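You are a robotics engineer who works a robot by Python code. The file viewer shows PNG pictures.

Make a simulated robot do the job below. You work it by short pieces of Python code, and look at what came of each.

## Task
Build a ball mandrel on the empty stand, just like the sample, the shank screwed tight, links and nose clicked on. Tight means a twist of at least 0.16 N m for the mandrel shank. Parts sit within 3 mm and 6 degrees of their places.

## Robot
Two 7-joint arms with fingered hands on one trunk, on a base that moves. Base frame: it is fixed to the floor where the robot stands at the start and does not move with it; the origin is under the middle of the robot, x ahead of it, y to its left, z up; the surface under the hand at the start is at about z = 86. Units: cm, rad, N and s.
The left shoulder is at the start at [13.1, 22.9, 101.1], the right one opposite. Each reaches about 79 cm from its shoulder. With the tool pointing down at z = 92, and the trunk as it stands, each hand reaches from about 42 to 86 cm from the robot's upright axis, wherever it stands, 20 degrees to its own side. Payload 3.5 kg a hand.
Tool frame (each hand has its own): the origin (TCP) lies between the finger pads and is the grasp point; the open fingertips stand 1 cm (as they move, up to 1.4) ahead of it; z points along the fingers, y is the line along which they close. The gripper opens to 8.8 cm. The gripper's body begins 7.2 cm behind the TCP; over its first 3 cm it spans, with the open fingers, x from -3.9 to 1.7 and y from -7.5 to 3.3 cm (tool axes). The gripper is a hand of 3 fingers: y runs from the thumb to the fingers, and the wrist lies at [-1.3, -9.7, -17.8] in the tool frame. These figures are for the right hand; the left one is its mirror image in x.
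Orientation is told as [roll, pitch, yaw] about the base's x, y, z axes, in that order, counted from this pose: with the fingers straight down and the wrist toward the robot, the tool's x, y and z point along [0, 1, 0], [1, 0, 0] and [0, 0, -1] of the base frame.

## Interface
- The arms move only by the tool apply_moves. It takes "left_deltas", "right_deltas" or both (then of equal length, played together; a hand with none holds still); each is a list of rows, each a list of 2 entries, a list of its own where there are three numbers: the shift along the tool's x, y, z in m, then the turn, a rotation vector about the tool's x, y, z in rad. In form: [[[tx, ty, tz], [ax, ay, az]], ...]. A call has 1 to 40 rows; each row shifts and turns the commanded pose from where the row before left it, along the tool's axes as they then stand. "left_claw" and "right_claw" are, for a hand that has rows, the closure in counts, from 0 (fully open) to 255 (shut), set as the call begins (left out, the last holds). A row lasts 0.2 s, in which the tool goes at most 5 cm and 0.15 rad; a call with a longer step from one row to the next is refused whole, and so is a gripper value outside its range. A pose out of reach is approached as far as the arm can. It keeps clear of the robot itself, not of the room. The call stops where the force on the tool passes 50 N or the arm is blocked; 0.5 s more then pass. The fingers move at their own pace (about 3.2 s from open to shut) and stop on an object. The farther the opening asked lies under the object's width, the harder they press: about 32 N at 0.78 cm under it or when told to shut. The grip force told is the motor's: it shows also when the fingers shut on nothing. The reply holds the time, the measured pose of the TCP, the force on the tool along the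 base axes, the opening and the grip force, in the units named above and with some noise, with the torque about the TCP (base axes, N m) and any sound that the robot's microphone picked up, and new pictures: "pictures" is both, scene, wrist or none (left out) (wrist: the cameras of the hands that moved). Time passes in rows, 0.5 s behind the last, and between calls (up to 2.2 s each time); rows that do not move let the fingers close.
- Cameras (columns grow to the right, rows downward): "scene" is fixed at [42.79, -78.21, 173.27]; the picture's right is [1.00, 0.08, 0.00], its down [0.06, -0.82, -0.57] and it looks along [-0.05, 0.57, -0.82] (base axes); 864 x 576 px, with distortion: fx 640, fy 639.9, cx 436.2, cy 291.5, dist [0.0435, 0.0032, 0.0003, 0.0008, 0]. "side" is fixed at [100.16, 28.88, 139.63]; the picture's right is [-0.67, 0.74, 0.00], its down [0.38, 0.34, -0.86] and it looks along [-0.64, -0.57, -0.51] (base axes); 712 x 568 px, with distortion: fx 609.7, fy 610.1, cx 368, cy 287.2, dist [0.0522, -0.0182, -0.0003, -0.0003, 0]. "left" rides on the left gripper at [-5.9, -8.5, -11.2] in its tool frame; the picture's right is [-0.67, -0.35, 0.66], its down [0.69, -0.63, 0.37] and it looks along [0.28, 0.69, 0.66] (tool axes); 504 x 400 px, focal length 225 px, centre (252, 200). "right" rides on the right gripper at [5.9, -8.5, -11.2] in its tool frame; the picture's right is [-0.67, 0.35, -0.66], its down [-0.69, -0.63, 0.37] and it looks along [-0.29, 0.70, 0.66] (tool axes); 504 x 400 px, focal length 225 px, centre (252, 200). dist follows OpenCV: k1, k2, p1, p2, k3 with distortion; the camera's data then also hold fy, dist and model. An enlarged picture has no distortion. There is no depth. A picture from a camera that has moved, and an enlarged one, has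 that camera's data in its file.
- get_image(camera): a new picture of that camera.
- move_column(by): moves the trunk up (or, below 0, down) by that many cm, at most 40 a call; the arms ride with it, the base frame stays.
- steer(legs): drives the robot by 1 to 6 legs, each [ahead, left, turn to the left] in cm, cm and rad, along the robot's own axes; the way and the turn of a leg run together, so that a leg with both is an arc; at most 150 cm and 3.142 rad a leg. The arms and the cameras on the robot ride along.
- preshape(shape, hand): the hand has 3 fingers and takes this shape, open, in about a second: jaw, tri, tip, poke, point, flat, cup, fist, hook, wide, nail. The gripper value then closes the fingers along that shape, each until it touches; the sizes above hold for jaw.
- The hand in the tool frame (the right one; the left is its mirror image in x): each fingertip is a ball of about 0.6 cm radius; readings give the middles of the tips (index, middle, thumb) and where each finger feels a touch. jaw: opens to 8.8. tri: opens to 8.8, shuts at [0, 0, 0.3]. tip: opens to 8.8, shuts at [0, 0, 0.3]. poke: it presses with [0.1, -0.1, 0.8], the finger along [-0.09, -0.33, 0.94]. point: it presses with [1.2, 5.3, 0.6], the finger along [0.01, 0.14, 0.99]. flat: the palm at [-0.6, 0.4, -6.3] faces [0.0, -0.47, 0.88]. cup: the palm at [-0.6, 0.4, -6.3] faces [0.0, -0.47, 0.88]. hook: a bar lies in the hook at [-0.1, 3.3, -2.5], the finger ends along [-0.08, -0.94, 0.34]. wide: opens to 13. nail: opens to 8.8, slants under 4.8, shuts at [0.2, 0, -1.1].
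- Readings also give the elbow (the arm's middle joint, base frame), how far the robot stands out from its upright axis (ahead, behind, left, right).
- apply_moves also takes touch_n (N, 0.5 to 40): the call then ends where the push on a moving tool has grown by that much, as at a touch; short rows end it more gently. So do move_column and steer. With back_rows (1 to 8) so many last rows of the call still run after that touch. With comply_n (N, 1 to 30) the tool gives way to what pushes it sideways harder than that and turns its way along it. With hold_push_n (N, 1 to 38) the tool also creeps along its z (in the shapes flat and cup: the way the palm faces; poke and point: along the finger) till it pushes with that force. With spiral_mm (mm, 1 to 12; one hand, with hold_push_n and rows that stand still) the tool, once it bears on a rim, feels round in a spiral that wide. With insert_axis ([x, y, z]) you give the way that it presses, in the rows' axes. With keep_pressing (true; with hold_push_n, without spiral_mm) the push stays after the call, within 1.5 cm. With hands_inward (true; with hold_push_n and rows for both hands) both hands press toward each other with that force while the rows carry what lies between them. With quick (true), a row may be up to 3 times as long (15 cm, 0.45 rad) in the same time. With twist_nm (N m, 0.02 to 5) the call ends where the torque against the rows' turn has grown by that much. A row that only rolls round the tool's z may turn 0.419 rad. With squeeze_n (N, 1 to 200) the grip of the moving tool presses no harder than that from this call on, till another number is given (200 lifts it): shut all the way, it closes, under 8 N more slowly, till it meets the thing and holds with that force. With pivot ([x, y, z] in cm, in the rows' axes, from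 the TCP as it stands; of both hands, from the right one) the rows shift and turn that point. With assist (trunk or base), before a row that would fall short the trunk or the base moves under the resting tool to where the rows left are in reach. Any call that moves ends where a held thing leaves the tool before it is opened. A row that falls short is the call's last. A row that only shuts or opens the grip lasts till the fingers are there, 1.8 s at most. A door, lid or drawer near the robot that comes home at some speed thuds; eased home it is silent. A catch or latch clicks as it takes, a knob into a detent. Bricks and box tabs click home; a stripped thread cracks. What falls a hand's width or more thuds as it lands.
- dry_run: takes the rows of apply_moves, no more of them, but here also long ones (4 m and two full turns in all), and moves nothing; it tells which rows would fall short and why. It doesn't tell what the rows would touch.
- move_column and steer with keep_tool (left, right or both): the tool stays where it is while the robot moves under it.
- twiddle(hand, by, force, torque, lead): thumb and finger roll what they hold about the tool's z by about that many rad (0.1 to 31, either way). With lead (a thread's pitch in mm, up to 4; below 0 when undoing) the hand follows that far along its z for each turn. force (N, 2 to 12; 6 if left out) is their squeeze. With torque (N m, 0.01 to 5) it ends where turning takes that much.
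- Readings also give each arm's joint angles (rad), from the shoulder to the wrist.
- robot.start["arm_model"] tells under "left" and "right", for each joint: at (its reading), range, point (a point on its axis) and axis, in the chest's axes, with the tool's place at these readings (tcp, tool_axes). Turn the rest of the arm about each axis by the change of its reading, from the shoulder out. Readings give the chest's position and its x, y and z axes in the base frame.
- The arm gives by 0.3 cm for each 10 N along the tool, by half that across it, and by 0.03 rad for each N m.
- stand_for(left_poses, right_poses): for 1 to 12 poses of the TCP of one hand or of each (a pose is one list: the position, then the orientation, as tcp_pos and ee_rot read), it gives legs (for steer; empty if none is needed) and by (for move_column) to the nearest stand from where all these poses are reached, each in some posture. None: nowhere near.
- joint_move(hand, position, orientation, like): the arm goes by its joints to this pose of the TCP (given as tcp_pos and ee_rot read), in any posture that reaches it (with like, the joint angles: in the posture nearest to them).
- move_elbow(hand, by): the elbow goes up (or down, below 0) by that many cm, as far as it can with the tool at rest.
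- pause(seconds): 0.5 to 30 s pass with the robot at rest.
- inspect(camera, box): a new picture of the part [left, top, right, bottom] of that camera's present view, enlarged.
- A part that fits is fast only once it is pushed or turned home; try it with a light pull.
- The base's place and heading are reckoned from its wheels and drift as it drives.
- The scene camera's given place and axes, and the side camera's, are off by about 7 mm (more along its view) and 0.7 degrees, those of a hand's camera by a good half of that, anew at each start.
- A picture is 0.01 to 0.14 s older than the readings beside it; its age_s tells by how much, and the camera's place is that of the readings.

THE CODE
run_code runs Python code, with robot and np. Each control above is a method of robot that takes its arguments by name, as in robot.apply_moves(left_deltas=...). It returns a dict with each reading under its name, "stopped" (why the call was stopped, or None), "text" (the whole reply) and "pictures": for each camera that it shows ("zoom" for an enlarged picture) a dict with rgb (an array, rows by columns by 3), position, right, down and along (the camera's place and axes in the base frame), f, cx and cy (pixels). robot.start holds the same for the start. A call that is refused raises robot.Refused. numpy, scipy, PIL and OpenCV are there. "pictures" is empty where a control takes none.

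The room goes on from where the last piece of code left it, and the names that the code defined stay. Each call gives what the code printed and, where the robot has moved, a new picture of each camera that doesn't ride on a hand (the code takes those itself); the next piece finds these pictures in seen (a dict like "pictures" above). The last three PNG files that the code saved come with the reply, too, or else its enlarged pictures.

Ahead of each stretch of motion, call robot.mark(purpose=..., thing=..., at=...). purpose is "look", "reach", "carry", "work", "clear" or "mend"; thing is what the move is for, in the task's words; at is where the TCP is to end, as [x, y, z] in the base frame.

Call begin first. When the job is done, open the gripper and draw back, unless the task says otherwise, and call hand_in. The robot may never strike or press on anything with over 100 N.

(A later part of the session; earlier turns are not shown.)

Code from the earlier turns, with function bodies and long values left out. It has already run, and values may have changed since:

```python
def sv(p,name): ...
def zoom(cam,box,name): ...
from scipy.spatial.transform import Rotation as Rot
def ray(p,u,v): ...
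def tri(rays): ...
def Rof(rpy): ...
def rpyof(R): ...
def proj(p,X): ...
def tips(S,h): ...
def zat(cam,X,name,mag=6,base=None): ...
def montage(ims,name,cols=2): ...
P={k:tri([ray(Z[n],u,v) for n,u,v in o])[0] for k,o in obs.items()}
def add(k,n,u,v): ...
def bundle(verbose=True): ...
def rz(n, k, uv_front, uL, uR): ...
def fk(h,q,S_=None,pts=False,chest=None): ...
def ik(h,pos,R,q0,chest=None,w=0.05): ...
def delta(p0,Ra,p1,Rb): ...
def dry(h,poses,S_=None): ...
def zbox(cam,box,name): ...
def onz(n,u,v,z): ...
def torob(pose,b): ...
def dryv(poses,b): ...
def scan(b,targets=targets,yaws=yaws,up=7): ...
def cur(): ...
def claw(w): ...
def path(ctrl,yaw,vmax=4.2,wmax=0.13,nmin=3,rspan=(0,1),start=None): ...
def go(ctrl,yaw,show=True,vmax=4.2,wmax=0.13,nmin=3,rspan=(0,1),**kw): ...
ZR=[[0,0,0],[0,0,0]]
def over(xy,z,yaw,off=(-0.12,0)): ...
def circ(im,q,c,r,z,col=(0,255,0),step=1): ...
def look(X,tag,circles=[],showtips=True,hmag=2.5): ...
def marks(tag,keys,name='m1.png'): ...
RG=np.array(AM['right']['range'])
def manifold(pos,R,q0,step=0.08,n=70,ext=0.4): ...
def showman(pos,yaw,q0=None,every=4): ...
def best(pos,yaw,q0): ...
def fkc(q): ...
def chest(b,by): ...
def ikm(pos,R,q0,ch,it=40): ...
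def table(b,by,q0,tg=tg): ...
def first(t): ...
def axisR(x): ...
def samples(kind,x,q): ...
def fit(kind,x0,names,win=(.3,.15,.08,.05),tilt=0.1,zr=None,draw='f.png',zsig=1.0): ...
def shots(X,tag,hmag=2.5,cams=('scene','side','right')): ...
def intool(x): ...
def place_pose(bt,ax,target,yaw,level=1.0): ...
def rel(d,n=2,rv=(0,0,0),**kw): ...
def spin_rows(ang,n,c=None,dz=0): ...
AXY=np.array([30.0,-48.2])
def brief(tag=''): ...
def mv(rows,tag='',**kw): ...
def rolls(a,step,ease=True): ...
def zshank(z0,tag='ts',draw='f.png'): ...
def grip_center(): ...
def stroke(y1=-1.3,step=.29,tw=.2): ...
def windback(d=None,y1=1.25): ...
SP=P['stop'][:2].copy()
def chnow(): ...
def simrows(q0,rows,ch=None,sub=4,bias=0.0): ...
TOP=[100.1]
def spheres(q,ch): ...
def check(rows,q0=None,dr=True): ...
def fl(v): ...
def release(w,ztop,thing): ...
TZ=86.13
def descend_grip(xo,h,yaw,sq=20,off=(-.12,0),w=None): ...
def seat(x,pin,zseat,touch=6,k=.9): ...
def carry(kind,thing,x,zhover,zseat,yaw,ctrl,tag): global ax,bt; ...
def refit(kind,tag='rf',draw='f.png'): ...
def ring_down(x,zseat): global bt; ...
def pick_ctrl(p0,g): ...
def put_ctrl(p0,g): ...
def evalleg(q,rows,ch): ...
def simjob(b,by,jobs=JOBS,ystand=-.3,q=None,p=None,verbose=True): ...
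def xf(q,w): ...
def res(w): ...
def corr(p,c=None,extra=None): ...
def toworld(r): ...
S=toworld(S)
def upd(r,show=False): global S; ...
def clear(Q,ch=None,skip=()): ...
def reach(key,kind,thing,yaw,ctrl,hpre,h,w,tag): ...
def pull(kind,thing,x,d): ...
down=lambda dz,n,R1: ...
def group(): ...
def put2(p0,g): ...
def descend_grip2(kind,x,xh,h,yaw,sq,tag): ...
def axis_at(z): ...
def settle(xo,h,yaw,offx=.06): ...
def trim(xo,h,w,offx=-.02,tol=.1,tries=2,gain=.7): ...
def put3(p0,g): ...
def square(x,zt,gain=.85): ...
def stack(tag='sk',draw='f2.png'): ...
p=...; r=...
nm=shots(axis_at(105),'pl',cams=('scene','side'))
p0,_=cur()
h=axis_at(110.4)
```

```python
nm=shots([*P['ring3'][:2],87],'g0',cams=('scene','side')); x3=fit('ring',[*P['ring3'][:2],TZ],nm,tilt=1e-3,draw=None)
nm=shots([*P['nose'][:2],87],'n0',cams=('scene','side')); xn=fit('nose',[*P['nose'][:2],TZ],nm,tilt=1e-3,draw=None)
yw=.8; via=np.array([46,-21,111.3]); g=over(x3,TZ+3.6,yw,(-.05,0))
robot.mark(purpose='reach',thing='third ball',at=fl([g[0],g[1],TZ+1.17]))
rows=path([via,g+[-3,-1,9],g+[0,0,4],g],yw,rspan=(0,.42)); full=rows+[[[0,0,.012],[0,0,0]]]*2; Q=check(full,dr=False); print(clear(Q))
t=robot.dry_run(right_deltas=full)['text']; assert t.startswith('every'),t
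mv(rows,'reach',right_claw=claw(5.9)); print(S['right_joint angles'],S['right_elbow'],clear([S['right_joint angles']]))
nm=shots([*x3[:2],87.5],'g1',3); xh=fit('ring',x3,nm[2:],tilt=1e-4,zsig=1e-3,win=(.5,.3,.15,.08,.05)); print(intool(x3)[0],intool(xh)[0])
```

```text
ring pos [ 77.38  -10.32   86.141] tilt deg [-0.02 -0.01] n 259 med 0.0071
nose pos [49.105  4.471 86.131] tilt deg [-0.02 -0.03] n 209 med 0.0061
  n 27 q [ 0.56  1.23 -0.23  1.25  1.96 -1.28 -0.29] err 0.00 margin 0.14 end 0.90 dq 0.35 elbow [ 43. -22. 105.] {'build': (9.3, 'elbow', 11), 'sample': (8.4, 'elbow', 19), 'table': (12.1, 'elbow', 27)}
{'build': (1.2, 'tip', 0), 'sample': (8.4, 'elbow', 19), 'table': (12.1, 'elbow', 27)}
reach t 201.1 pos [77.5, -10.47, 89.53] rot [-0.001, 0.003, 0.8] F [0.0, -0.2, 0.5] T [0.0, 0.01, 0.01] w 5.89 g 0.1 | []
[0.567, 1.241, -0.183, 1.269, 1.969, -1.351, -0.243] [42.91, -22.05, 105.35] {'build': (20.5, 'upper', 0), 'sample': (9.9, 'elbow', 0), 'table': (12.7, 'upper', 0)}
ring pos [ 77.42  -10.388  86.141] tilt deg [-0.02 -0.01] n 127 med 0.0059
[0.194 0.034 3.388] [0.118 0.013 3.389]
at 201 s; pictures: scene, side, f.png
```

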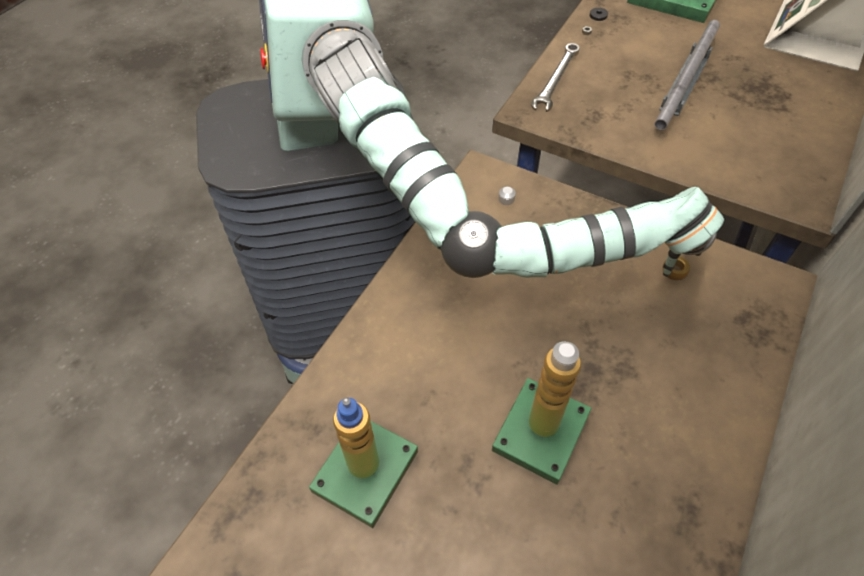

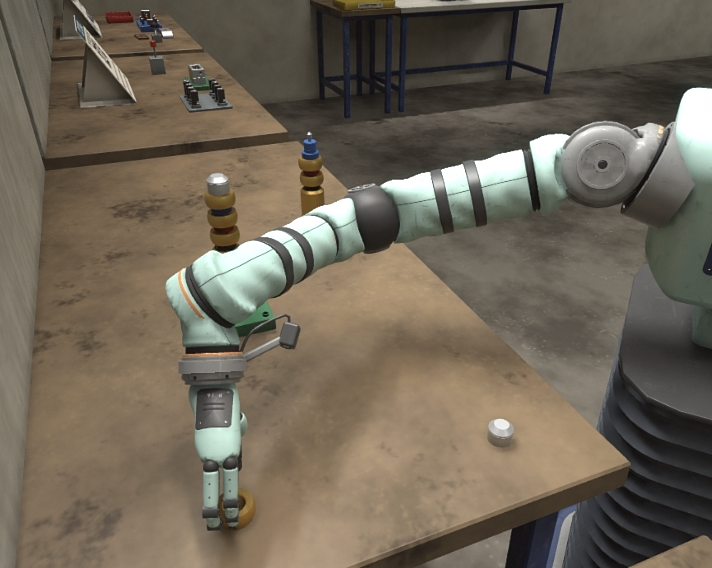

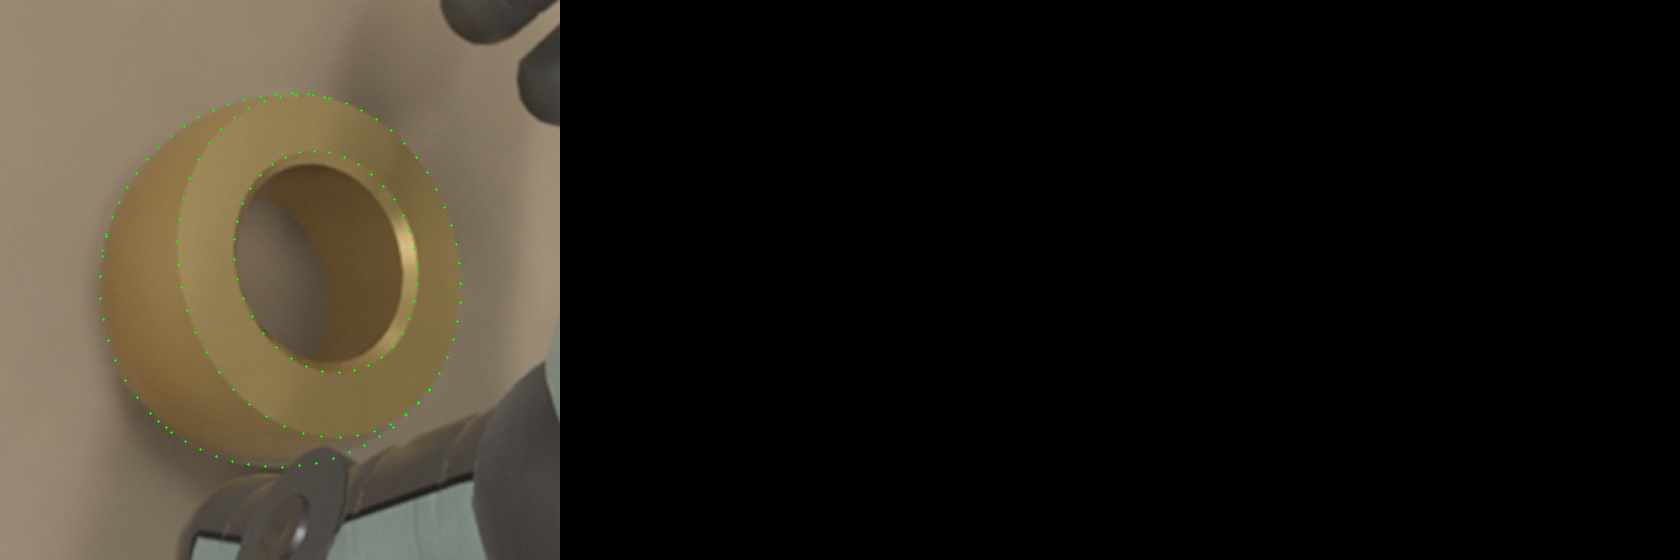

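```python
xo=np.r_[(x3[:2]+xh[:2])/2,TZ]
settle(xo,1.17,yw,offx=-.08)
if trim(xo,1.17,5.3,offx=-.08,tol=.17,gain=.55):
    mv([ZR,ZR],'grip',right_claw=255,squeeze_n=12); print('  ',S['right_fingertips'],S.get('right_touch'))
    nm=shots([*xo[:2],87.5],'g2',3); x=fit('ring',xo,nm); print(intool(x))
    bt,ax=intool(x); g,Rg=place_pose(bt,ax,axis_at(109.25),-.15,level=0); p0,_=cur()
    rows=path([p0+[0,0,10],via+[0,0,1],g+[2.5,5,2.8],g+[0,0,2],g],Rg,rspan=(.6,1)); Q=check(rows+[[[0,0,.02],[0,0,0]]]*2); print(clear(Q[:-3]))
    pts=path.pts; dd=np.linalg.norm(pts[:,:2]-AXY,axis=1); print('dist/bottom-top',np.c_[dd,pts[:,2]-bt[2]-TOP[0]][-8:].round(1).tolist())
```

```text
down t 202.0 pos [77.22, -10.1, 87.19] rot [-0.001, 0.003, 0.8] F [-0.1, 0.4, 0.3] T [0.01, -0.01, 0.02] w 5.89 g 0.0 | []
   in-tool error [-0.22 -0.05 -0.11]
trim t 202.6 pos [77.21, -10.43, 87.28] rot [-0.001, 0.003, 0.8] F [-0.1, 0.0, 0.1] T [0.02, -0.01, 0.0] w 5.21 g 0.1 | []
   in-tool error [-0.    0.19 -0.02]
grip t 204.2 pos [77.21, -10.42, 87.26] rot [-0.001, 0.003, 0.8] F [-0.6, 0.5, 0.1] T [0.01, 0.0, -0.02] w 3.61 g 8.1 | ['right_mean force: [0.16, 0.04, 0.17]']
   [[0.49, 2.41, 0.31], [-0.98, 2.46, 0.33], [0.05, -2.47, 0.15]] [[0.38, 2.11, 0.29], [-0.8, 1.99, 0.29], [-0.02, -2.11, 0.16]]
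ring pos [ 77.308 -10.497  86.178] tilt deg [-1.15 -0.72] n 246 med 0.0163
(array([-0.122,  0.016,  1.082]), array([ 0.022,  0.003, -1.   ]))
  n 29 q [-0.78  0.86  1.85  1.4   2.29 -2.31  0.21] err 0.00 margin 0.04 end 0.37 dq 0.31 elbow [ 11. -27. 106.] {'build': (6.3, 'wrist', 29), 'sample': (8.0, 'elbow', 7), 'table': (11.5, 'upper', 0)}
   every row is in reach
{'build': (0.5, 'tip', 26), 'sample': (8.0, 'elbow', 7), 'table': (11.5, 'upper', 0)}
dist/bottom-top [[10.9, 3.1], [7.7, 3.1], [5.0, 3.0], [2.8, 2.9], [1.2, 2.3], [0.4, 1.4], [0.3, 0.7], [0.2, 0.5]]
at 204 s; pictures: scene, side, f.png
```

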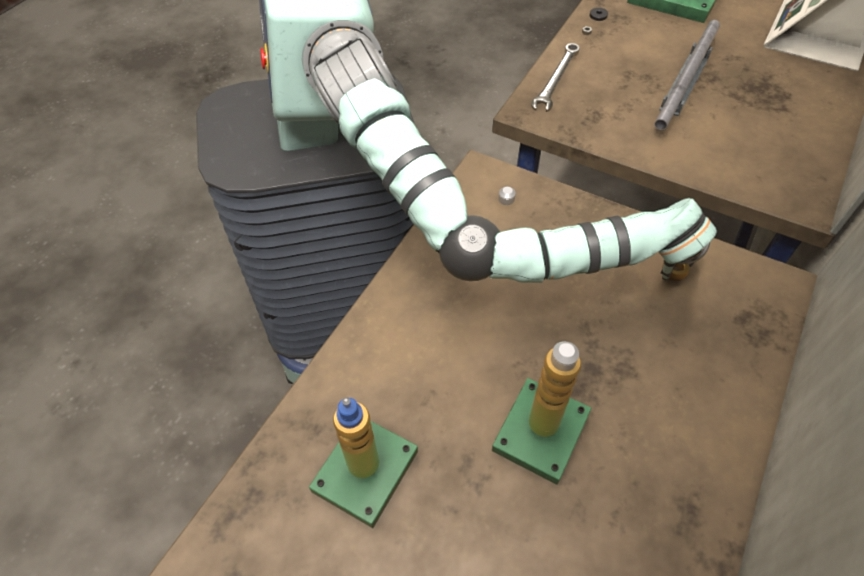

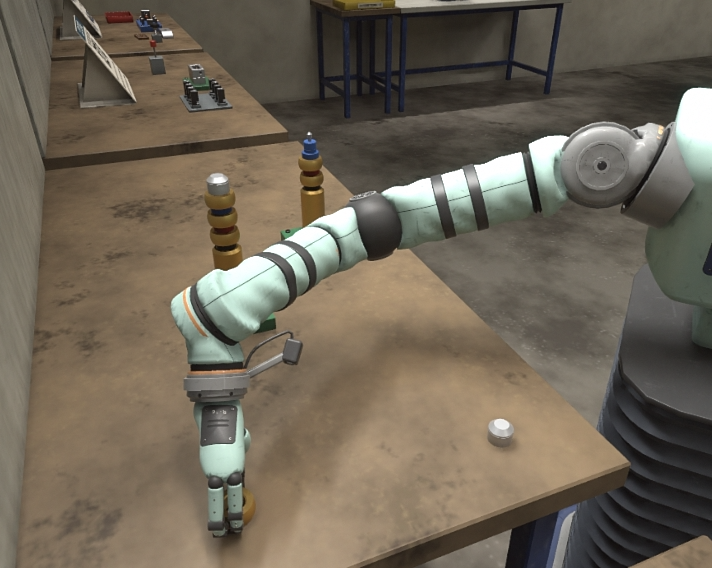

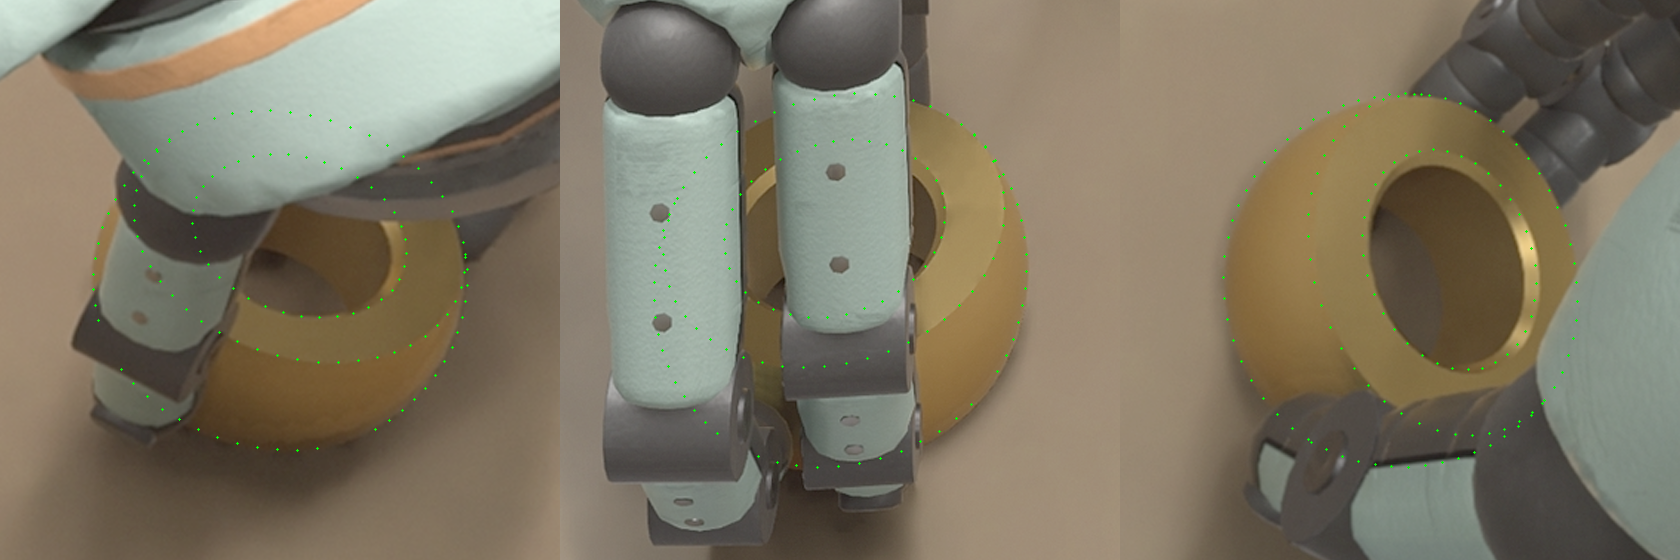

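```python
bt=np.array([-.12,.02,1.2]); g,Rg=place_pose(bt,ax,axis_at(109.35),-.15,level=0); cands=[]
for rs in [(.6,1),(.55,.95),(.5,.95),(.5,.9),(.45,.9)]:
    rows=path([p0+[0,0,10],via+[0,0,1],g+[2.5,5,2.6],g+[0,0,1.8],g],Rg,rspan=rs); print(rs,end=''); Q=check(rows)
    ok=robot.dry_run(right_deltas=rows)['text'].startswith('every')
    cands.append((ok,min(np.minimum(Q-RG[:,0],RG[:,1]-Q).min(),.15)-np.abs(np.diff(Q,axis=0)).max(),rs,rows))
ok,_,rs,rows=max(cands,key=lambda a:a[:2]); print(rs); assert ok
robot.mark(purpose='carry',thing='third ball',at=fl([g[0],g[1],106.6]))
r=mv(rows,'carry'); print(S['right_joint angles'],S['right_elbow'])
if not r['stopped']:
    x=refit('ring'); bt,_=intool(x); e=axis_at(107.75)-x[:3]; e[:2]*=.85
    mv(rel([e[0],e[1],-.3],1)+rel([0,0,e[2]+.3],2),'approach'); x=refit('ring')
```

```text
(0.6, 1)  n 27 q [-0.89  0.93  1.9   1.34  2.37 -2.32  0.25] err 0.00 margin 0.04 end 0.26 dq 0.31 elbow [ 10. -28. 110.] {'build': (9.9, 'elbow', 14), 'sample': (8.0, 'elbow', 7), 'table': (11.5, 'upper', 0)}
   every row is in reach
(0.55, 0.95)  n 27 q [-0.9   0.93  1.9   1.34  2.37 -2.31  0.24] err 0.00 margin 0.12 end 0.26 dq 0.31 elbow [ 10. -28. 110.] {'build': (9.9, 'elbow', 14), 'sample': (8.0, 'elbow', 7), 'table': (11.5, 'upper', 0)}
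   every row is in reach
(0.5, 0.95)  n 26 q [-0.9   0.93  1.9   1.34  2.37 -2.31  0.24] err 0.00 margin 0.17 end 0.26 dq 0.30 elbow [ 10. -28. 110.] {'build': (9.9, 'elbow', 13), 'sample': (8.1, 'elbow', 6), 'table': (11.5, 'upper', 0)}
   every row is in reach
(0.5, 0.9)  n 27 q [-0.9   0.93  1.9   1.34  2.37 -2.31  0.24] err 0.00 margin 0.19 end 0.26 dq 0.31 elbow [ 10. -28. 110.] {'build': (9.9, 'elbow', 13), 'sample': (8.0, 'elbow', 7), 'table': (11.5, 'upper', 0)}
   every row is in reach
(0.45, 0.9)  n 26 q [-0.9   0.93  1.9   1.34  2.37 -2.31  0.24] err 0.00 margin 0.19 end 0.26 dq 0.30 elbow [ 10. -28. 110.] {'build': (10.0, 'upper', 11), 'sample': (8.1, 'elbow', 6), 'table': (11.5, 'upper', 0)}
   every row is in reach
(0.5, 0.95)
carry t 209.9 pos [30.17, -48.03, 110.37] rot [0.003, 0.002, -0.15] F [0.4, 0.2, -1.6] T [-0.03, 0.02, -0.04] w 3.5 g 12.7 | []
[-0.909, 0.932, 1.888, 1.335, 2.374, -2.293, 0.234] [10.2, -28.08, 110.43]
ring pos [ 30.136 -48.007 109.164] tilt deg [-1.22 -0.12] n 208 med 0.0081
   off [-0.124 -0.072  0.   ]
approach t 211.0 pos [29.98, -48.02, 108.94] rot [0.003, 0.002, -0.15] F [0.6, 0.2, -2.1] T [0.01, 0.02, 0.03] w 3.47 g 12.2 | []
ring pos [ 30.099 -48.071 107.731] tilt deg [-0.11 -0.09] n 219 med 0.0079
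   off [-0.087 -0.015  0.   ]
at 211 s; pictures: scene, side, f.png
```

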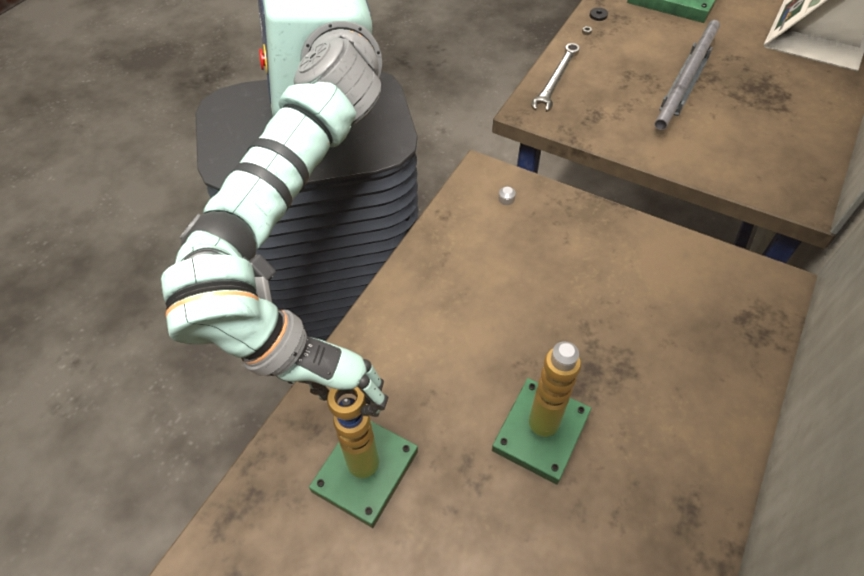

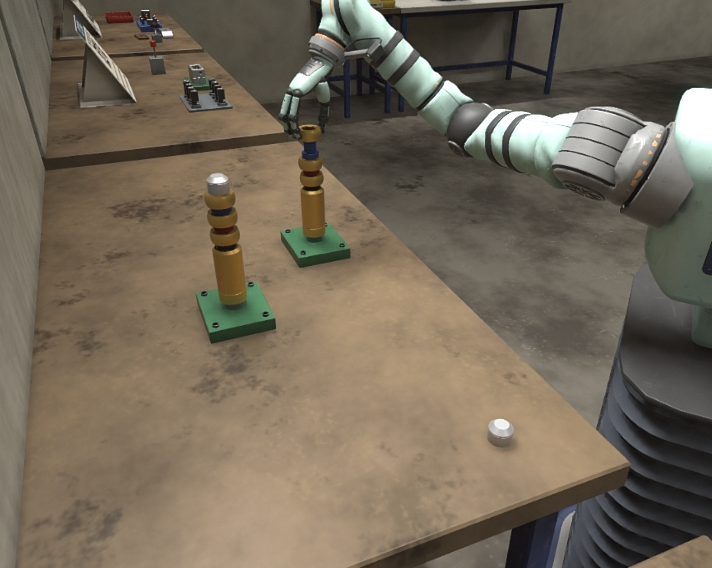

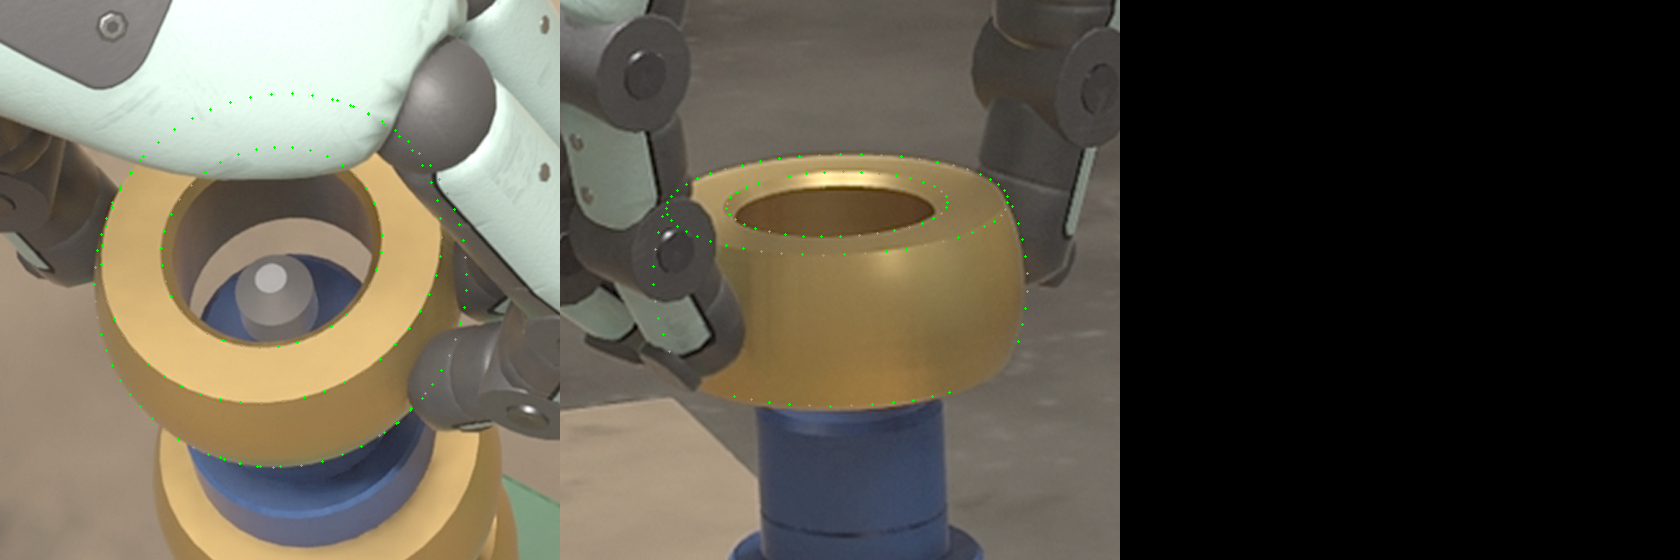

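```python
print(x, bt, cur())
```

```text
[ 30.099 -48.071 107.731  -0.002  -0.002] [ 0.015 -0.034  1.207] (array([ 29.98, -48.02, 108.94]), array([[ 0.149,  0.989, -0.002],
       [ 0.989, -0.149,  0.003],
       [ 0.003, -0.002, -1.   ]]))
at 211 s; pictures: none, as the robot has not moved
```

```python
p,R=cur()
dz=x[2]-105.37
robot.mark(purpose='carry',thing='third ball',at=fl([p[0]-.06,p[1],p[2]-dz]))
rows=rel([-.06,-.01,-.2],1)+rel([0,0,-(dz-.2+0.08)],7)
print(first(robot.dry_run(right_deltas=rows)['text']))
r=mv(rows,'seat',touch_n=4)
x=refit('ring')
```

```text
every row is in reach
seat t 212.9 pos [29.93, -47.93, 106.6] rot [0.003, 0.002, -0.151] F [0.7, -1.9, 1.0] T [-0.02, 0.01, 0.0] w 3.47 g 11.7 | []
ring pos [ 30.    -48.052 105.368] tilt deg [-0.66 -0.73] n 199 med 0.0074
   off [ 0.012 -0.046  0.   ]
at 213 s; pictures: scene, side, f.png
```

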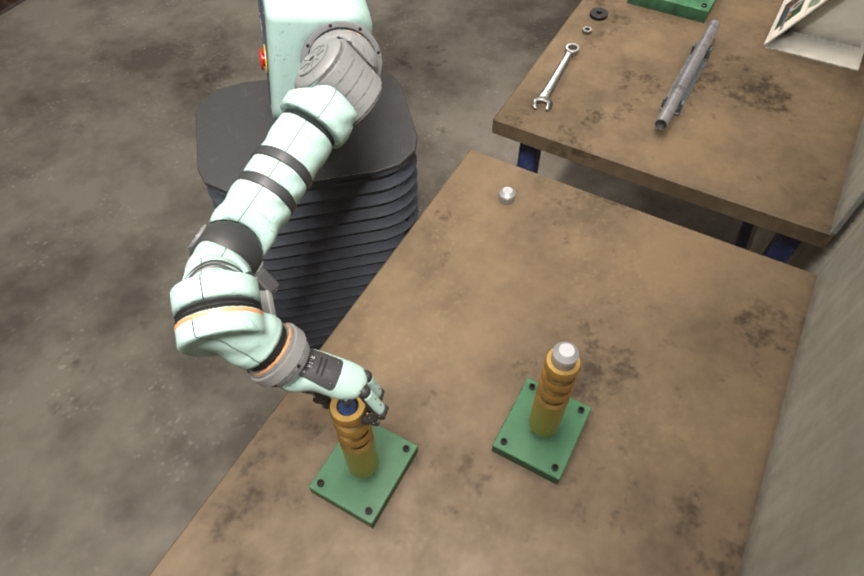

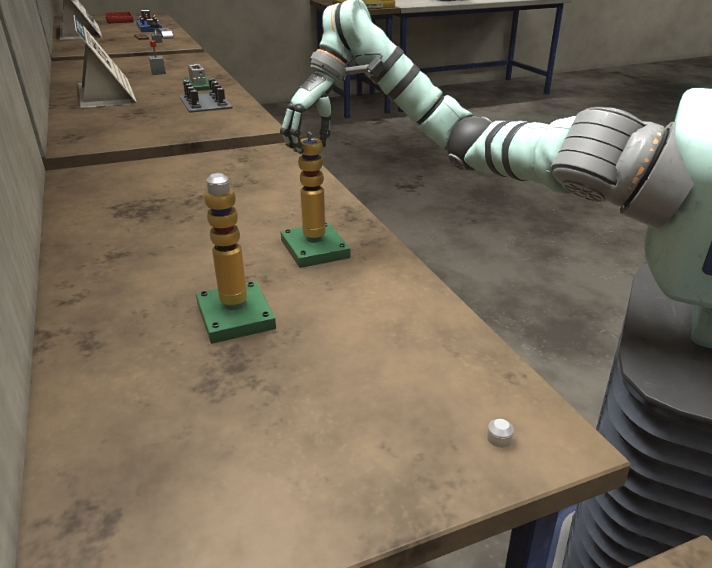

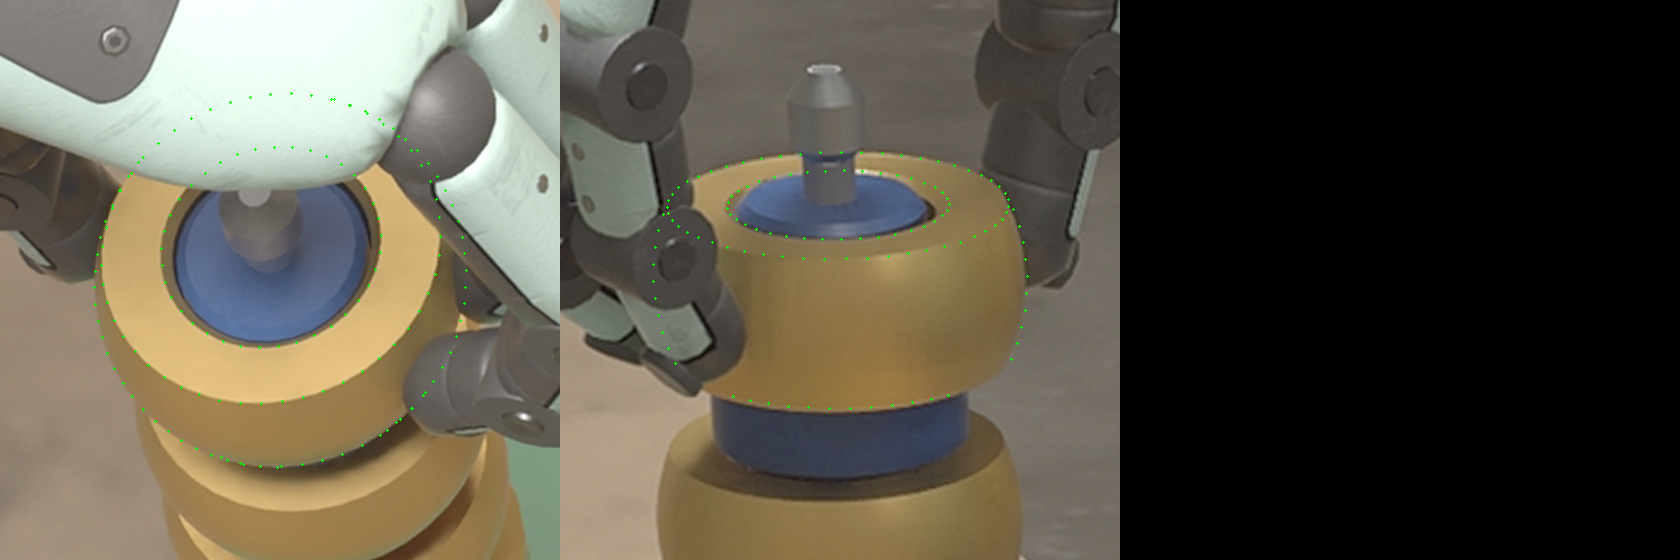

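```python
p,R=cur()
top=np.array([p[0],p[1],111.1])
r0=path([top],R,vmax=2.6,nmin=2)
for yaw in [0.6,0.9,1.2,1.35,1.5,1.65]:
    g=over(xn[:2],TZ+1.25,yaw,(-.03,0))
    rows=path([top+[0,0,1.5],np.array([*(top[:2]*.45+g[:2]*.55),111.5]),g+[0,0,7],g],yaw,start=(top,R),rspan=(0.05,.85))
    print('yaw',yaw); Q=check(r0+rows)
    print(robot.stand_for(right_poses=[[*fl(g),0,0,yaw]])['text'][:200])
print(robot.dry_run(right_deltas=r0+path([top+[0,0,1.5],np.array([*(top[:2]*.45+g[:2]*.55),111.5]),g+[0,0,7],g],.8,start=(top,R)))['text'])
```

```text
yaw 0.6
  n 25 q [-0.23  1.01  0.81  2.5   2.4  -2.28  1.12] err 14.55 margin 0.01 end 0.01 dq 0.85 elbow [ 26. -27.  99.] {'build': (6.8, 'wrist', 0), 'sample': (19.3, 'elbow', 21), 'table': (7.0, 'upper', 23)}
   right hand would fall short: row 15, 16, 17, 18, 19, 20, 21, 22, 23, 25 (row 15: joint 4 at its end (1 is at the shoulder); short by 1.0 cm and 0.017 rad; the last pose i
legs: []
by: 10.0
yaw 0.9
  n 25 q [-1.13  1.95  0.73  2.5   0.78 -0.52  1.08] err 9.22 margin 0.00 end 0.02 dq 0.82 elbow [ 36. -26. 122.] {'build': (6.8, 'wrist', 0), 'sample': (18.1, 'elbow', 25), 'table': (14.1, 'fore', 25)}
   right hand would fall short: row 16, 17, 18, 19, 20, 21, 22, 23 (row 16: joint 1, 4 at its end (1 is at the shoulder); short by 1.1 cm and 0.017 rad; another posture of t
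legs: []
by: 0.0
yaw 1.2
  n 25 q [-0.2   1.29  0.12  2.46  1.65 -1.15  0.13] err 0.00 margin 0.00 end 0.06 dq 0.32 elbow [ 30. -29. 105.] {'build': (6.8, 'wrist', 0), 'sample': (17.2, 'elbow', 22), 'table': (11.7, 'upper', 17)}
   every row is in reach
legs: []
by: 0.0
yaw 1.35
  n 25 q [-0.08  0.93  0.21  2.41  1.87 -1.67  0.05] err 0.00 margin 0.04 end 0.10 dq 0.23 elbow [ 29. -24.  95.] {'build': (6.8, 'wrist', 0), 'sample': (17.8, 'elbow', 19), 'table': (2.9, 'upper', 25)}
   every row is in reach
legs: []
by: 0.0
yaw 1.5
  n 25 q [-0.04  0.95  0.19  2.36  1.98 -1.72 -0.07] err 0.00 margin 0.05 end 0.15 dq 0.23 elbow [ 30. -24.  96.] {'build': (6.8, 'wrist', 0), 'sample': (17.0, 'elbow', 19), 'table': (3.1, 'upper', 25)}
   every row is in reach
legs: []
by: 0.0
yaw 1.65
  n 27 q [ 0.01  0.98  0.15  2.31  2.09 -1.77 -0.18] err 0.00 margin 0.01 end 0.20 dq 0.23 elbow [ 31. -24.  96.] {'build': (6.8, 'wrist', 0), 'sample': (16.1, 'elbow', 21), 'table': (3.6, 'upper', 27)}
   every row is in reach
legs: []
by: 0.0
right hand would fall short: row 16, 17, 18, 19, 20, 21, 22, 23 (row 16: joint 4 at its end (1 is at the shoulder); short by 4.1 cm and 0.052 rad; the last pose is in reach with the trunk moved by 5.0 cm; with assist the robot looks for a place from which the rows are in reach)
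right fingertips at the last pose, as now bent (base frame): [[50.7, 6.6, 87.1], [51.7, 5.5, 87.1], [47.6, 2.7, 87.1]]
at 213 s; pictures: scene, side
```

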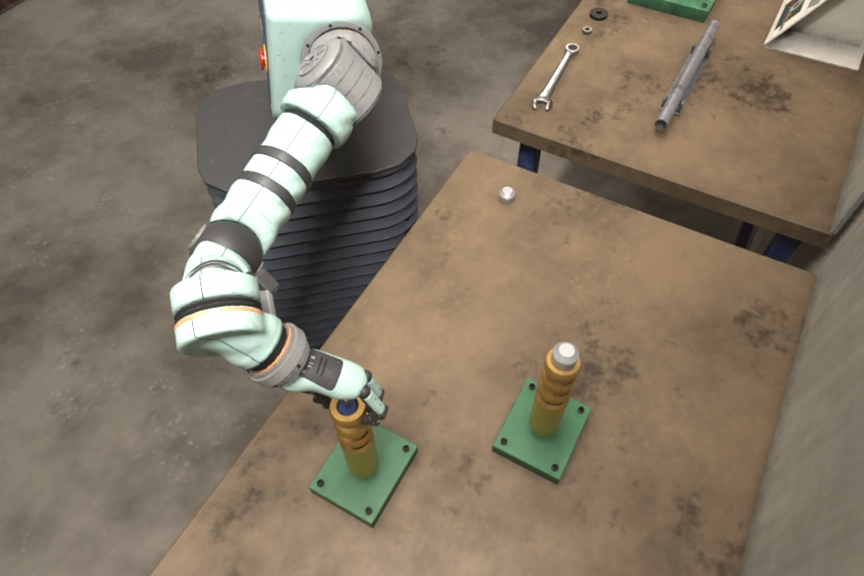

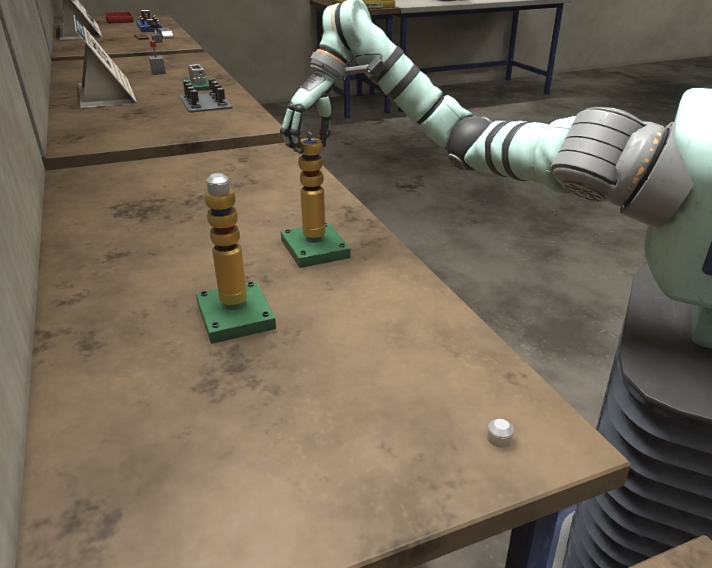

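```python
print(robot.start['chest position'],robot.start['chest axes'],robot.start.get('trunk travel left (down, up)'))
c,C=chnow()
h=S['robot x, y, heading']; Rz=Rot.from_euler('z',h[2]).as_matrix()
print('chest now in robot frame',Rz.T@(c-[h[0],h[1],0]),(Rz.T@C).round(3))
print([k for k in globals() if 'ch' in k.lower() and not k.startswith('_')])
for yaw in [1.35,1.5,1.65]:
  for bul in [4,8]:
    g=over(xn[:2],TZ+1.25,yaw,(-.03,0))
    rows=path([top+[0,0,1.0],np.array([*(top[:2]*.5+g[:2]*.5+[bul,0]),106]),g+[1,0,7],g],yaw,start=(top,R),rspan=(0.03,.75))
    print('yaw',yaw,bul,'min dist sample',np.linalg.norm(path.pts[:,:2]-SP,axis=1).min().round(1)); Q=check(r0+rows)
```

```text
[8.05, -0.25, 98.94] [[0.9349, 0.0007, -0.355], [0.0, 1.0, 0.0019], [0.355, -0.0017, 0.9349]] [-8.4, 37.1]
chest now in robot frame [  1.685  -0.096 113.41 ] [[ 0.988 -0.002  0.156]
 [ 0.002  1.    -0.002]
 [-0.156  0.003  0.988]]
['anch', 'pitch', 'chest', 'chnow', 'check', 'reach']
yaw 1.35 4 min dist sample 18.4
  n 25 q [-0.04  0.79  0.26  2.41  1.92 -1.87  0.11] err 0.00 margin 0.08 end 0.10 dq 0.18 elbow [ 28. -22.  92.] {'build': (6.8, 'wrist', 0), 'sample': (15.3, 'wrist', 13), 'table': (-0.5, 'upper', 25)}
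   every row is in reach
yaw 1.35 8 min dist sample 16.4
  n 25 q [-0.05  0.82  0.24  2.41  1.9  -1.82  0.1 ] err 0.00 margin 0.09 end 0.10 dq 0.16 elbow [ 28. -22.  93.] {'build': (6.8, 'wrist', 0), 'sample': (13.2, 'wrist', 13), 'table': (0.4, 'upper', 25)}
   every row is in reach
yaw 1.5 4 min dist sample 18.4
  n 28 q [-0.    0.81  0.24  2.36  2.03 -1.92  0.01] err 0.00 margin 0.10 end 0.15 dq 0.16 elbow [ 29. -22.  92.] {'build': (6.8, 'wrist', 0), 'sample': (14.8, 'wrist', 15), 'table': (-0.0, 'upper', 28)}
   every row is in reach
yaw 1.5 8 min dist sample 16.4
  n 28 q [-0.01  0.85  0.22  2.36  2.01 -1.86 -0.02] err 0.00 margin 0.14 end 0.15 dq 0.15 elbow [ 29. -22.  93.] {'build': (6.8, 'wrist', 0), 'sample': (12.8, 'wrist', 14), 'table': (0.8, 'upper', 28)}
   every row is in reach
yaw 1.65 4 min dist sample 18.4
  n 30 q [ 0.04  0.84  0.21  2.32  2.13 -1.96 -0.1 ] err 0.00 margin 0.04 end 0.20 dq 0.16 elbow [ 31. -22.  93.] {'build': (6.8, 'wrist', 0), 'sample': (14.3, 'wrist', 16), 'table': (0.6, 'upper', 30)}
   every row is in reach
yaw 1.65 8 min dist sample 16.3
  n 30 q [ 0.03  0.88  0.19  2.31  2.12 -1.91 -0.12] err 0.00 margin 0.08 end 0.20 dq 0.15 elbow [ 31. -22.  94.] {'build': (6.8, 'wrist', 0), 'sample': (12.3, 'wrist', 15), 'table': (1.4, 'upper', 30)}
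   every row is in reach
at 213 s; pictures: scene, side
```

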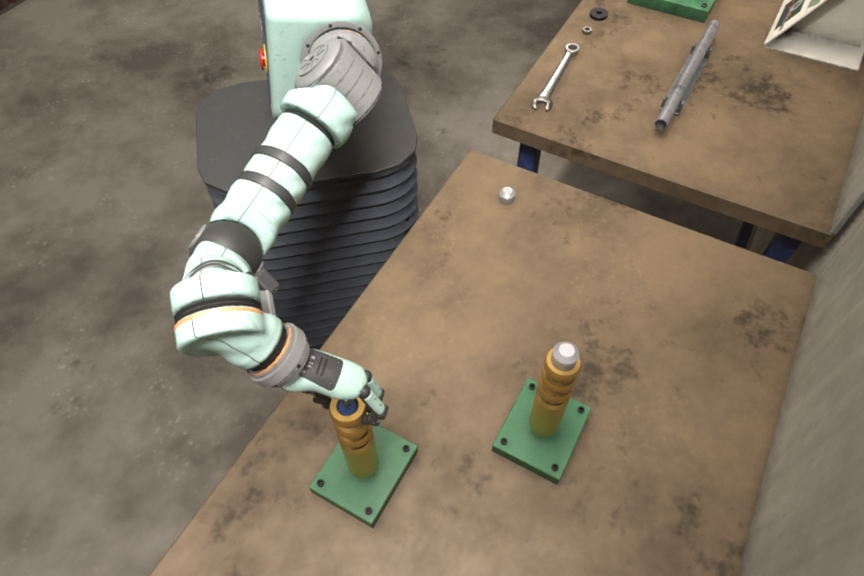

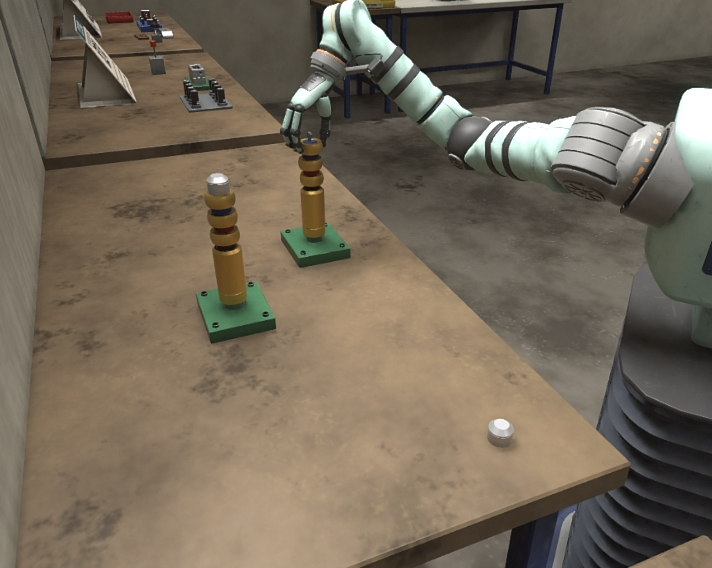

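```python
def ikto(q,ch,pw,Rw,steps=20):
    c,C=ch; p0,R0,_,_=fkc(np.array(q,float)); pt=C.T@(pw-c); Rt=C.T@Rw
    rv=Rot.from_matrix(R0.T@Rt).as_rotvec()
    Rs=[R0@Rot.from_rotvec(rv*i/steps).as_matrix() for i in range(steps+1)]
    rows=[delta(p0+(pt-p0)*i/steps,Rs[i],p0+(pt-p0)*(i+1)/steps,Rs[i+1]) for i in range(steps)]
    Q,E=simrows(q,rows,ch,sub=1); return Q[-1],E[-1]
def summ(Q,E,ch):
    mm=np.minimum(Q-RG[:,0],RG[:,1]-Q)
    return f"q {Q[-1].round(2)} err {E.max():.2f} margin {mm.min():.2f} end {mm[-1].min():.2f} dq {np.abs(np.diff(Q,axis=0)).max():.2f} elb {(ch[0]+ch[1]@fkc(Q[-1])[3][3]).round(0)} {clear(Q,ch,skip=('fing','tip','thumb','knuck','palm'))}"
h=S['robot x, y, heading']; p,R=cur()
for by in [5,7,10]:
    ch=chest(h,13+by); st=p+[0,0,by]; q,e=ikto(S['right_joint angles'],ch,st,R); print('by',by,q.round(2),round(e,2))
    for yaw in [.8,1.0,1.2,1.4]:
        g=over(xn[:2],TZ+1.25,yaw,(-.03,0))
        rows=path([np.array([*(st[:2]*.5+g[:2]*.5+[4,0]),st[2]]),g+[0,0,7],g],yaw,start=(st,R),rspan=(0.03,.8))
        Q,E=simrows(q,rows,ch); print('  yaw',yaw,summ(Q,E,ch))
        Rg=Rof([0,0,yaw]); g2=axis_at(109.3+1.25)
        rows=path(put3(g,g2),-.15,start=(g,Rg))+[[[0,0,.021],[0,0,0]]]
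        Q,E=simrows(Q[-1],rows,ch); print('     back',summ(Q,E,ch))
```

```text
by 5 [-0.8   0.89  1.77  1.46  2.25 -2.28  0.25] 0.0
  yaw 0.8 q [-0.1   1.28 -0.31  2.42  1.02 -1.04  0.75] err 0.00 margin 0.00 end 0.10 dq 0.65 elb [ 30. -28. 109.] {'build': (11.0, 'upper', 20), 'sample': (18.1, 'elbow', 19), 'table': (12.0, 'upper', 14)}
     back q [ 0.74  2.12 -1.13  2.51  1.51 -1.83  2.06] err 32.98 margin 0.00 end 0.00 dq 0.98 elb [ 29. -27. 133.] {'build': (11.0, 'upper', 4), 'sample': (18.2, 'elbow', 4), 'table': (14.1, 'fore', 0)}
  yaw 1.0 q [-0.14  0.45  0.17  2.35  1.47 -1.87  0.17] err 0.00 margin 0.04 end 0.16 dq 0.18 elb [ 22. -15.  92.] {'build': (11.1, 'wrist', 4), 'sample': (18.6, 'wrist', 10), 'table': (1.2, 'upper', 21)}
     back q [-1.05  0.81  1.55  1.49  2.23 -1.78 -0.04] err 1.08 margin 0.00 end 0.10 dq 0.79 elb [  4. -27. 115.] {'build': (8.3, 'wrist', 24), 'sample': (20.7, 'elbow', 5), 'table': (1.2, 'upper', 2)}
  yaw 1.2 q [-0.1   0.47  0.19  2.29  1.64 -1.96  0.04] err 0.00 margin 0.11 end 0.22 dq 0.17 elb [ 23. -15.  92.] {'build': (11.1, 'wrist', 4), 'sample': (18.1, 'wrist', 11), 'table': (0.7, 'upper', 22)}
     back q [-1.06  0.81  1.55  1.49  2.23 -1.78 -0.05] err 0.05 margin 0.00 end 0.10 dq 0.95 elb [  4. -27. 115.] {'build': (8.3, 'wrist', 24), 'sample': (20.5, 'wrist', 13), 'table': (0.7, 'upper', 0)}
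  yaw 1.4 q [-0.05  0.5   0.19  2.23  1.8  -2.05 -0.08] err 0.00 margin 0.17 end 0.29 dq 0.18 elb [ 25. -16.  93.] {'build': (11.1, 'wrist', 4), 'sample': (17.4, 'wrist', 11), 'table': (0.5, 'upper', 23)}
     back q [-0.69  0.84  1.76  1.49  2.18 -2.32  0.23] err 0.00 margin 0.01 end 0.47 dq 0.20 elb [ 11. -28. 108.] {'build': (8.3, 'wrist', 24), 'sample': (20.0, 'wrist', 13), 'table': (0.5, 'upper', 0)}
by 7 [-0.8   0.9   1.75  1.48  2.23 -2.28  0.27] 0.0
  yaw 0.8 q [-0.2   0.38  0.11  2.33  1.22 -1.75  0.24] err 0.00 margin 0.00 end 0.18 dq 0.17 elb [ 19. -14.  94.] {'build': (13.0, 'wrist', 4), 'sample': (20.1, 'wrist', 10), 'table': (3.6, 'elbow', 23)}
     back q [-1.05  0.8   1.48  1.52  2.18 -1.71 -0.07] err 1.52 margin 0.00 end 0.10 dq 1.46 elb [  3. -27. 116.] {'build': (8.3, 'wrist', 25), 'sample': (21.2, 'wrist', 14), 'table': (3.6, 'upper', 4)}
  yaw 1.0 q [-0.16  0.36  0.17  2.28  1.4  -1.86  0.06] err 0.00 margin 0.07 end 0.24 dq 0.17 elb [ 20. -13.  93.] {'build': (13.0, 'wrist', 4), 'sample': (19.6, 'wrist', 11), 'table': (3.0, 'elbow', 23)}
     back q [-1.06  0.8   1.48  1.52  2.18 -1.71 -0.07] err 0.55 margin 0.00 end 0.10 dq 0.82 elb [  3. -27. 116.] {'build': (8.3, 'wrist', 24), 'sample': (20.9, 'wrist', 13), 'table': (3.0, 'elbow', 0)}
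  yaw 1.2 q [-0.11  0.37  0.19  2.22  1.58 -1.97 -0.06] err 0.00 margin 0.13 end 0.30 dq 0.17 elb [ 22. -13.  93.] {'build': (13.0, 'wrist', 4), 'sample': (19.0, 'wrist', 11), 'table': (2.6, 'elbow', 23)}
     back q [-1.01  0.79  1.5   1.52  2.17 -1.76 -0.04] err 0.00 margin 0.00 end 0.14 dq 0.59 elb [  4. -27. 115.] {'build': (8.3, 'wrist', 24), 'sample': (20.5, 'wrist', 13), 'table': (2.6, 'elbow', 0)}
  yaw 1.4 q [-0.06  0.41  0.19  2.15  1.74 -2.07 -0.16] err 0.00 margin 0.19 end 0.36 dq 0.17 elb [ 24. -13.  94.] {'build': (12.5, 'elbow', 12), 'sample': (18.4, 'wrist', 11), 'table': (2.2, 'upper', 22)}
     back q [-0.67  0.81  1.7   1.52  2.11 -2.27  0.19] err 0.00 margin 0.03 end 0.49 dq 0.19 elb [ 10. -27. 109.] {'build': (8.3, 'wrist', 24), 'sample': (20.0, 'wrist', 13), 'table': (2.2, 'upper', 0)}
by 10 [-0.79  0.91  1.71  1.5   2.2  -2.27  0.29] 0.0
  yaw 0.8 q [-0.23  0.27  0.1   2.21  1.12 -1.69  0.07] err 0.00 margin 0.05 end 0.31 dq 0.16 elb [ 17. -11.  96.] {'build': (14.9, 'elbow', 12), 'sample': (21.6, 'wrist', 11), 'table': (5.6, 'elbow', 24)}
     back q [-1.06  0.79  1.38  1.55  2.1  -1.61 -0.11] err 0.46 margin 0.00 end 0.10 dq 0.78 elb [  2. -27. 118.] {'build': (8.3, 'wrist', 25), 'sample': (21.2, 'wrist', 14), 'table': (5.6, 'elbow', 0)}
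  yaw 1.0 q [-0.19  0.25  0.17  2.15  1.3  -1.82 -0.1 ] err 0.00 margin 0.11 end 0.36 dq 0.15 elb [ 18. -10.  96.] {'build': (14.4, 'elbow', 12), 'sample': (21.1, 'wrist', 11), 'table': (5.1, 'elbow', 24)}
     back q [-1.06  0.79  1.38  1.55  2.1  -1.6  -0.11] err 0.00 margin 0.00 end 0.09 dq 0.59 elb [  2. -27. 118.] {'build': (8.3, 'wrist', 24), 'sample': (20.9, 'wrist', 13), 'table': (5.1, 'elbow', 0)}
  yaw 1.2 q [-0.13  0.26  0.2   2.09  1.47 -1.95 -0.22] err 0.00 margin 0.17 end 0.42 dq 0.15 elb [ 20. -10.  96.] {'build': (13.8, 'elbow', 12), 'sample': (20.4, 'wrist', 12), 'table': (4.9, 'elbow', 24)}
     back q [-0.63  0.76  1.62  1.55  2.   -2.2   0.13] err 0.00 margin 0.03 end 0.52 dq 0.17 elb [  9. -27. 110.] {'build': (8.3, 'wrist', 24), 'sample': (20.5, 'wrist', 13), 'table': (4.9, 'elbow', 0)}
  yaw 1.4 q [-0.08  0.29  0.2   2.03  1.63 -2.08 -0.31] err 0.00 margin 0.23 end 0.49 dq 0.15 elb [ 22. -10.  96.] {'build': (13.3, 'elbow', 12), 'sample': (19.8, 'wrist', 12), 'table': (4.8, 'elbow', 24)}
     back q [-0.64  0.76  1.62  1.55  2.   -2.2   0.13] err 0.00 margin 0.07 end 0.52 dq 0.16 elb [  9. -27. 110.] {'build': (8.3, 'wrist', 24), 'sample': (20.0, 'wrist', 13), 'table': (4.8, 'elbow', 0)}
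at 213 s; pictures: none, as the robot has not moved
```

```python
p,R=cur()
robot.mark(purpose='clear',thing='third ball',at=fl(p+[0,0,10]))
mv([ZR],'open',right_claw=claw(6.2))
assert S['right_grip_width']>5.6
r=upd(robot.move_column(by=10)); brief('trunk')
print(S['right_joint angles'],S['right_elbow'],S['chest position'],S['chest axes'],S['left_tcp_pos'],r['stopped'],r.get('heard'))
nm=shots(axis_at(106),'b3',cams=('scene','side')); xb3=fit('ring',axis_at(105.37),nm)
```

```text
open t 214.2 pos [30.13, -48.1, 106.44] rot [0.003, 0.002, -0.15] F [-1.0, 0.4, -0.2] T [0.05, -0.03, 0.0] w 6.36 g 0.1 | ['right_mean force: [0.68, -0.51, 0.58]']
trunk t 216.0 pos [29.83, -48.13, 116.3] rot [0.007, -0.002, -0.147] F [-1.2, -0.1, 0.5] T [-0.01, 0.0, 0.01] w 6.37 g 0.0 | []
[-1.162, 0.871, 1.595, 1.45, 2.318, -1.789, -0.019] [3.56, -27.15, 122.68] [9.78, 20.71, 123.68] [[0.9544075097054866, 0.29325361961580576, -0.0559], [-0.29365511794790317, 0.955907109348499, 0.0023], [0.0540858868048867, 0.014154040007325935, 0.9984]] [57.24, 29.39, 143.53] None None
ring pos [ 29.992 -48.054 105.366] tilt deg [-0.34 -0.41] n 266 med 0.0076
at 216 s; pictures: scene, side, f.png
```

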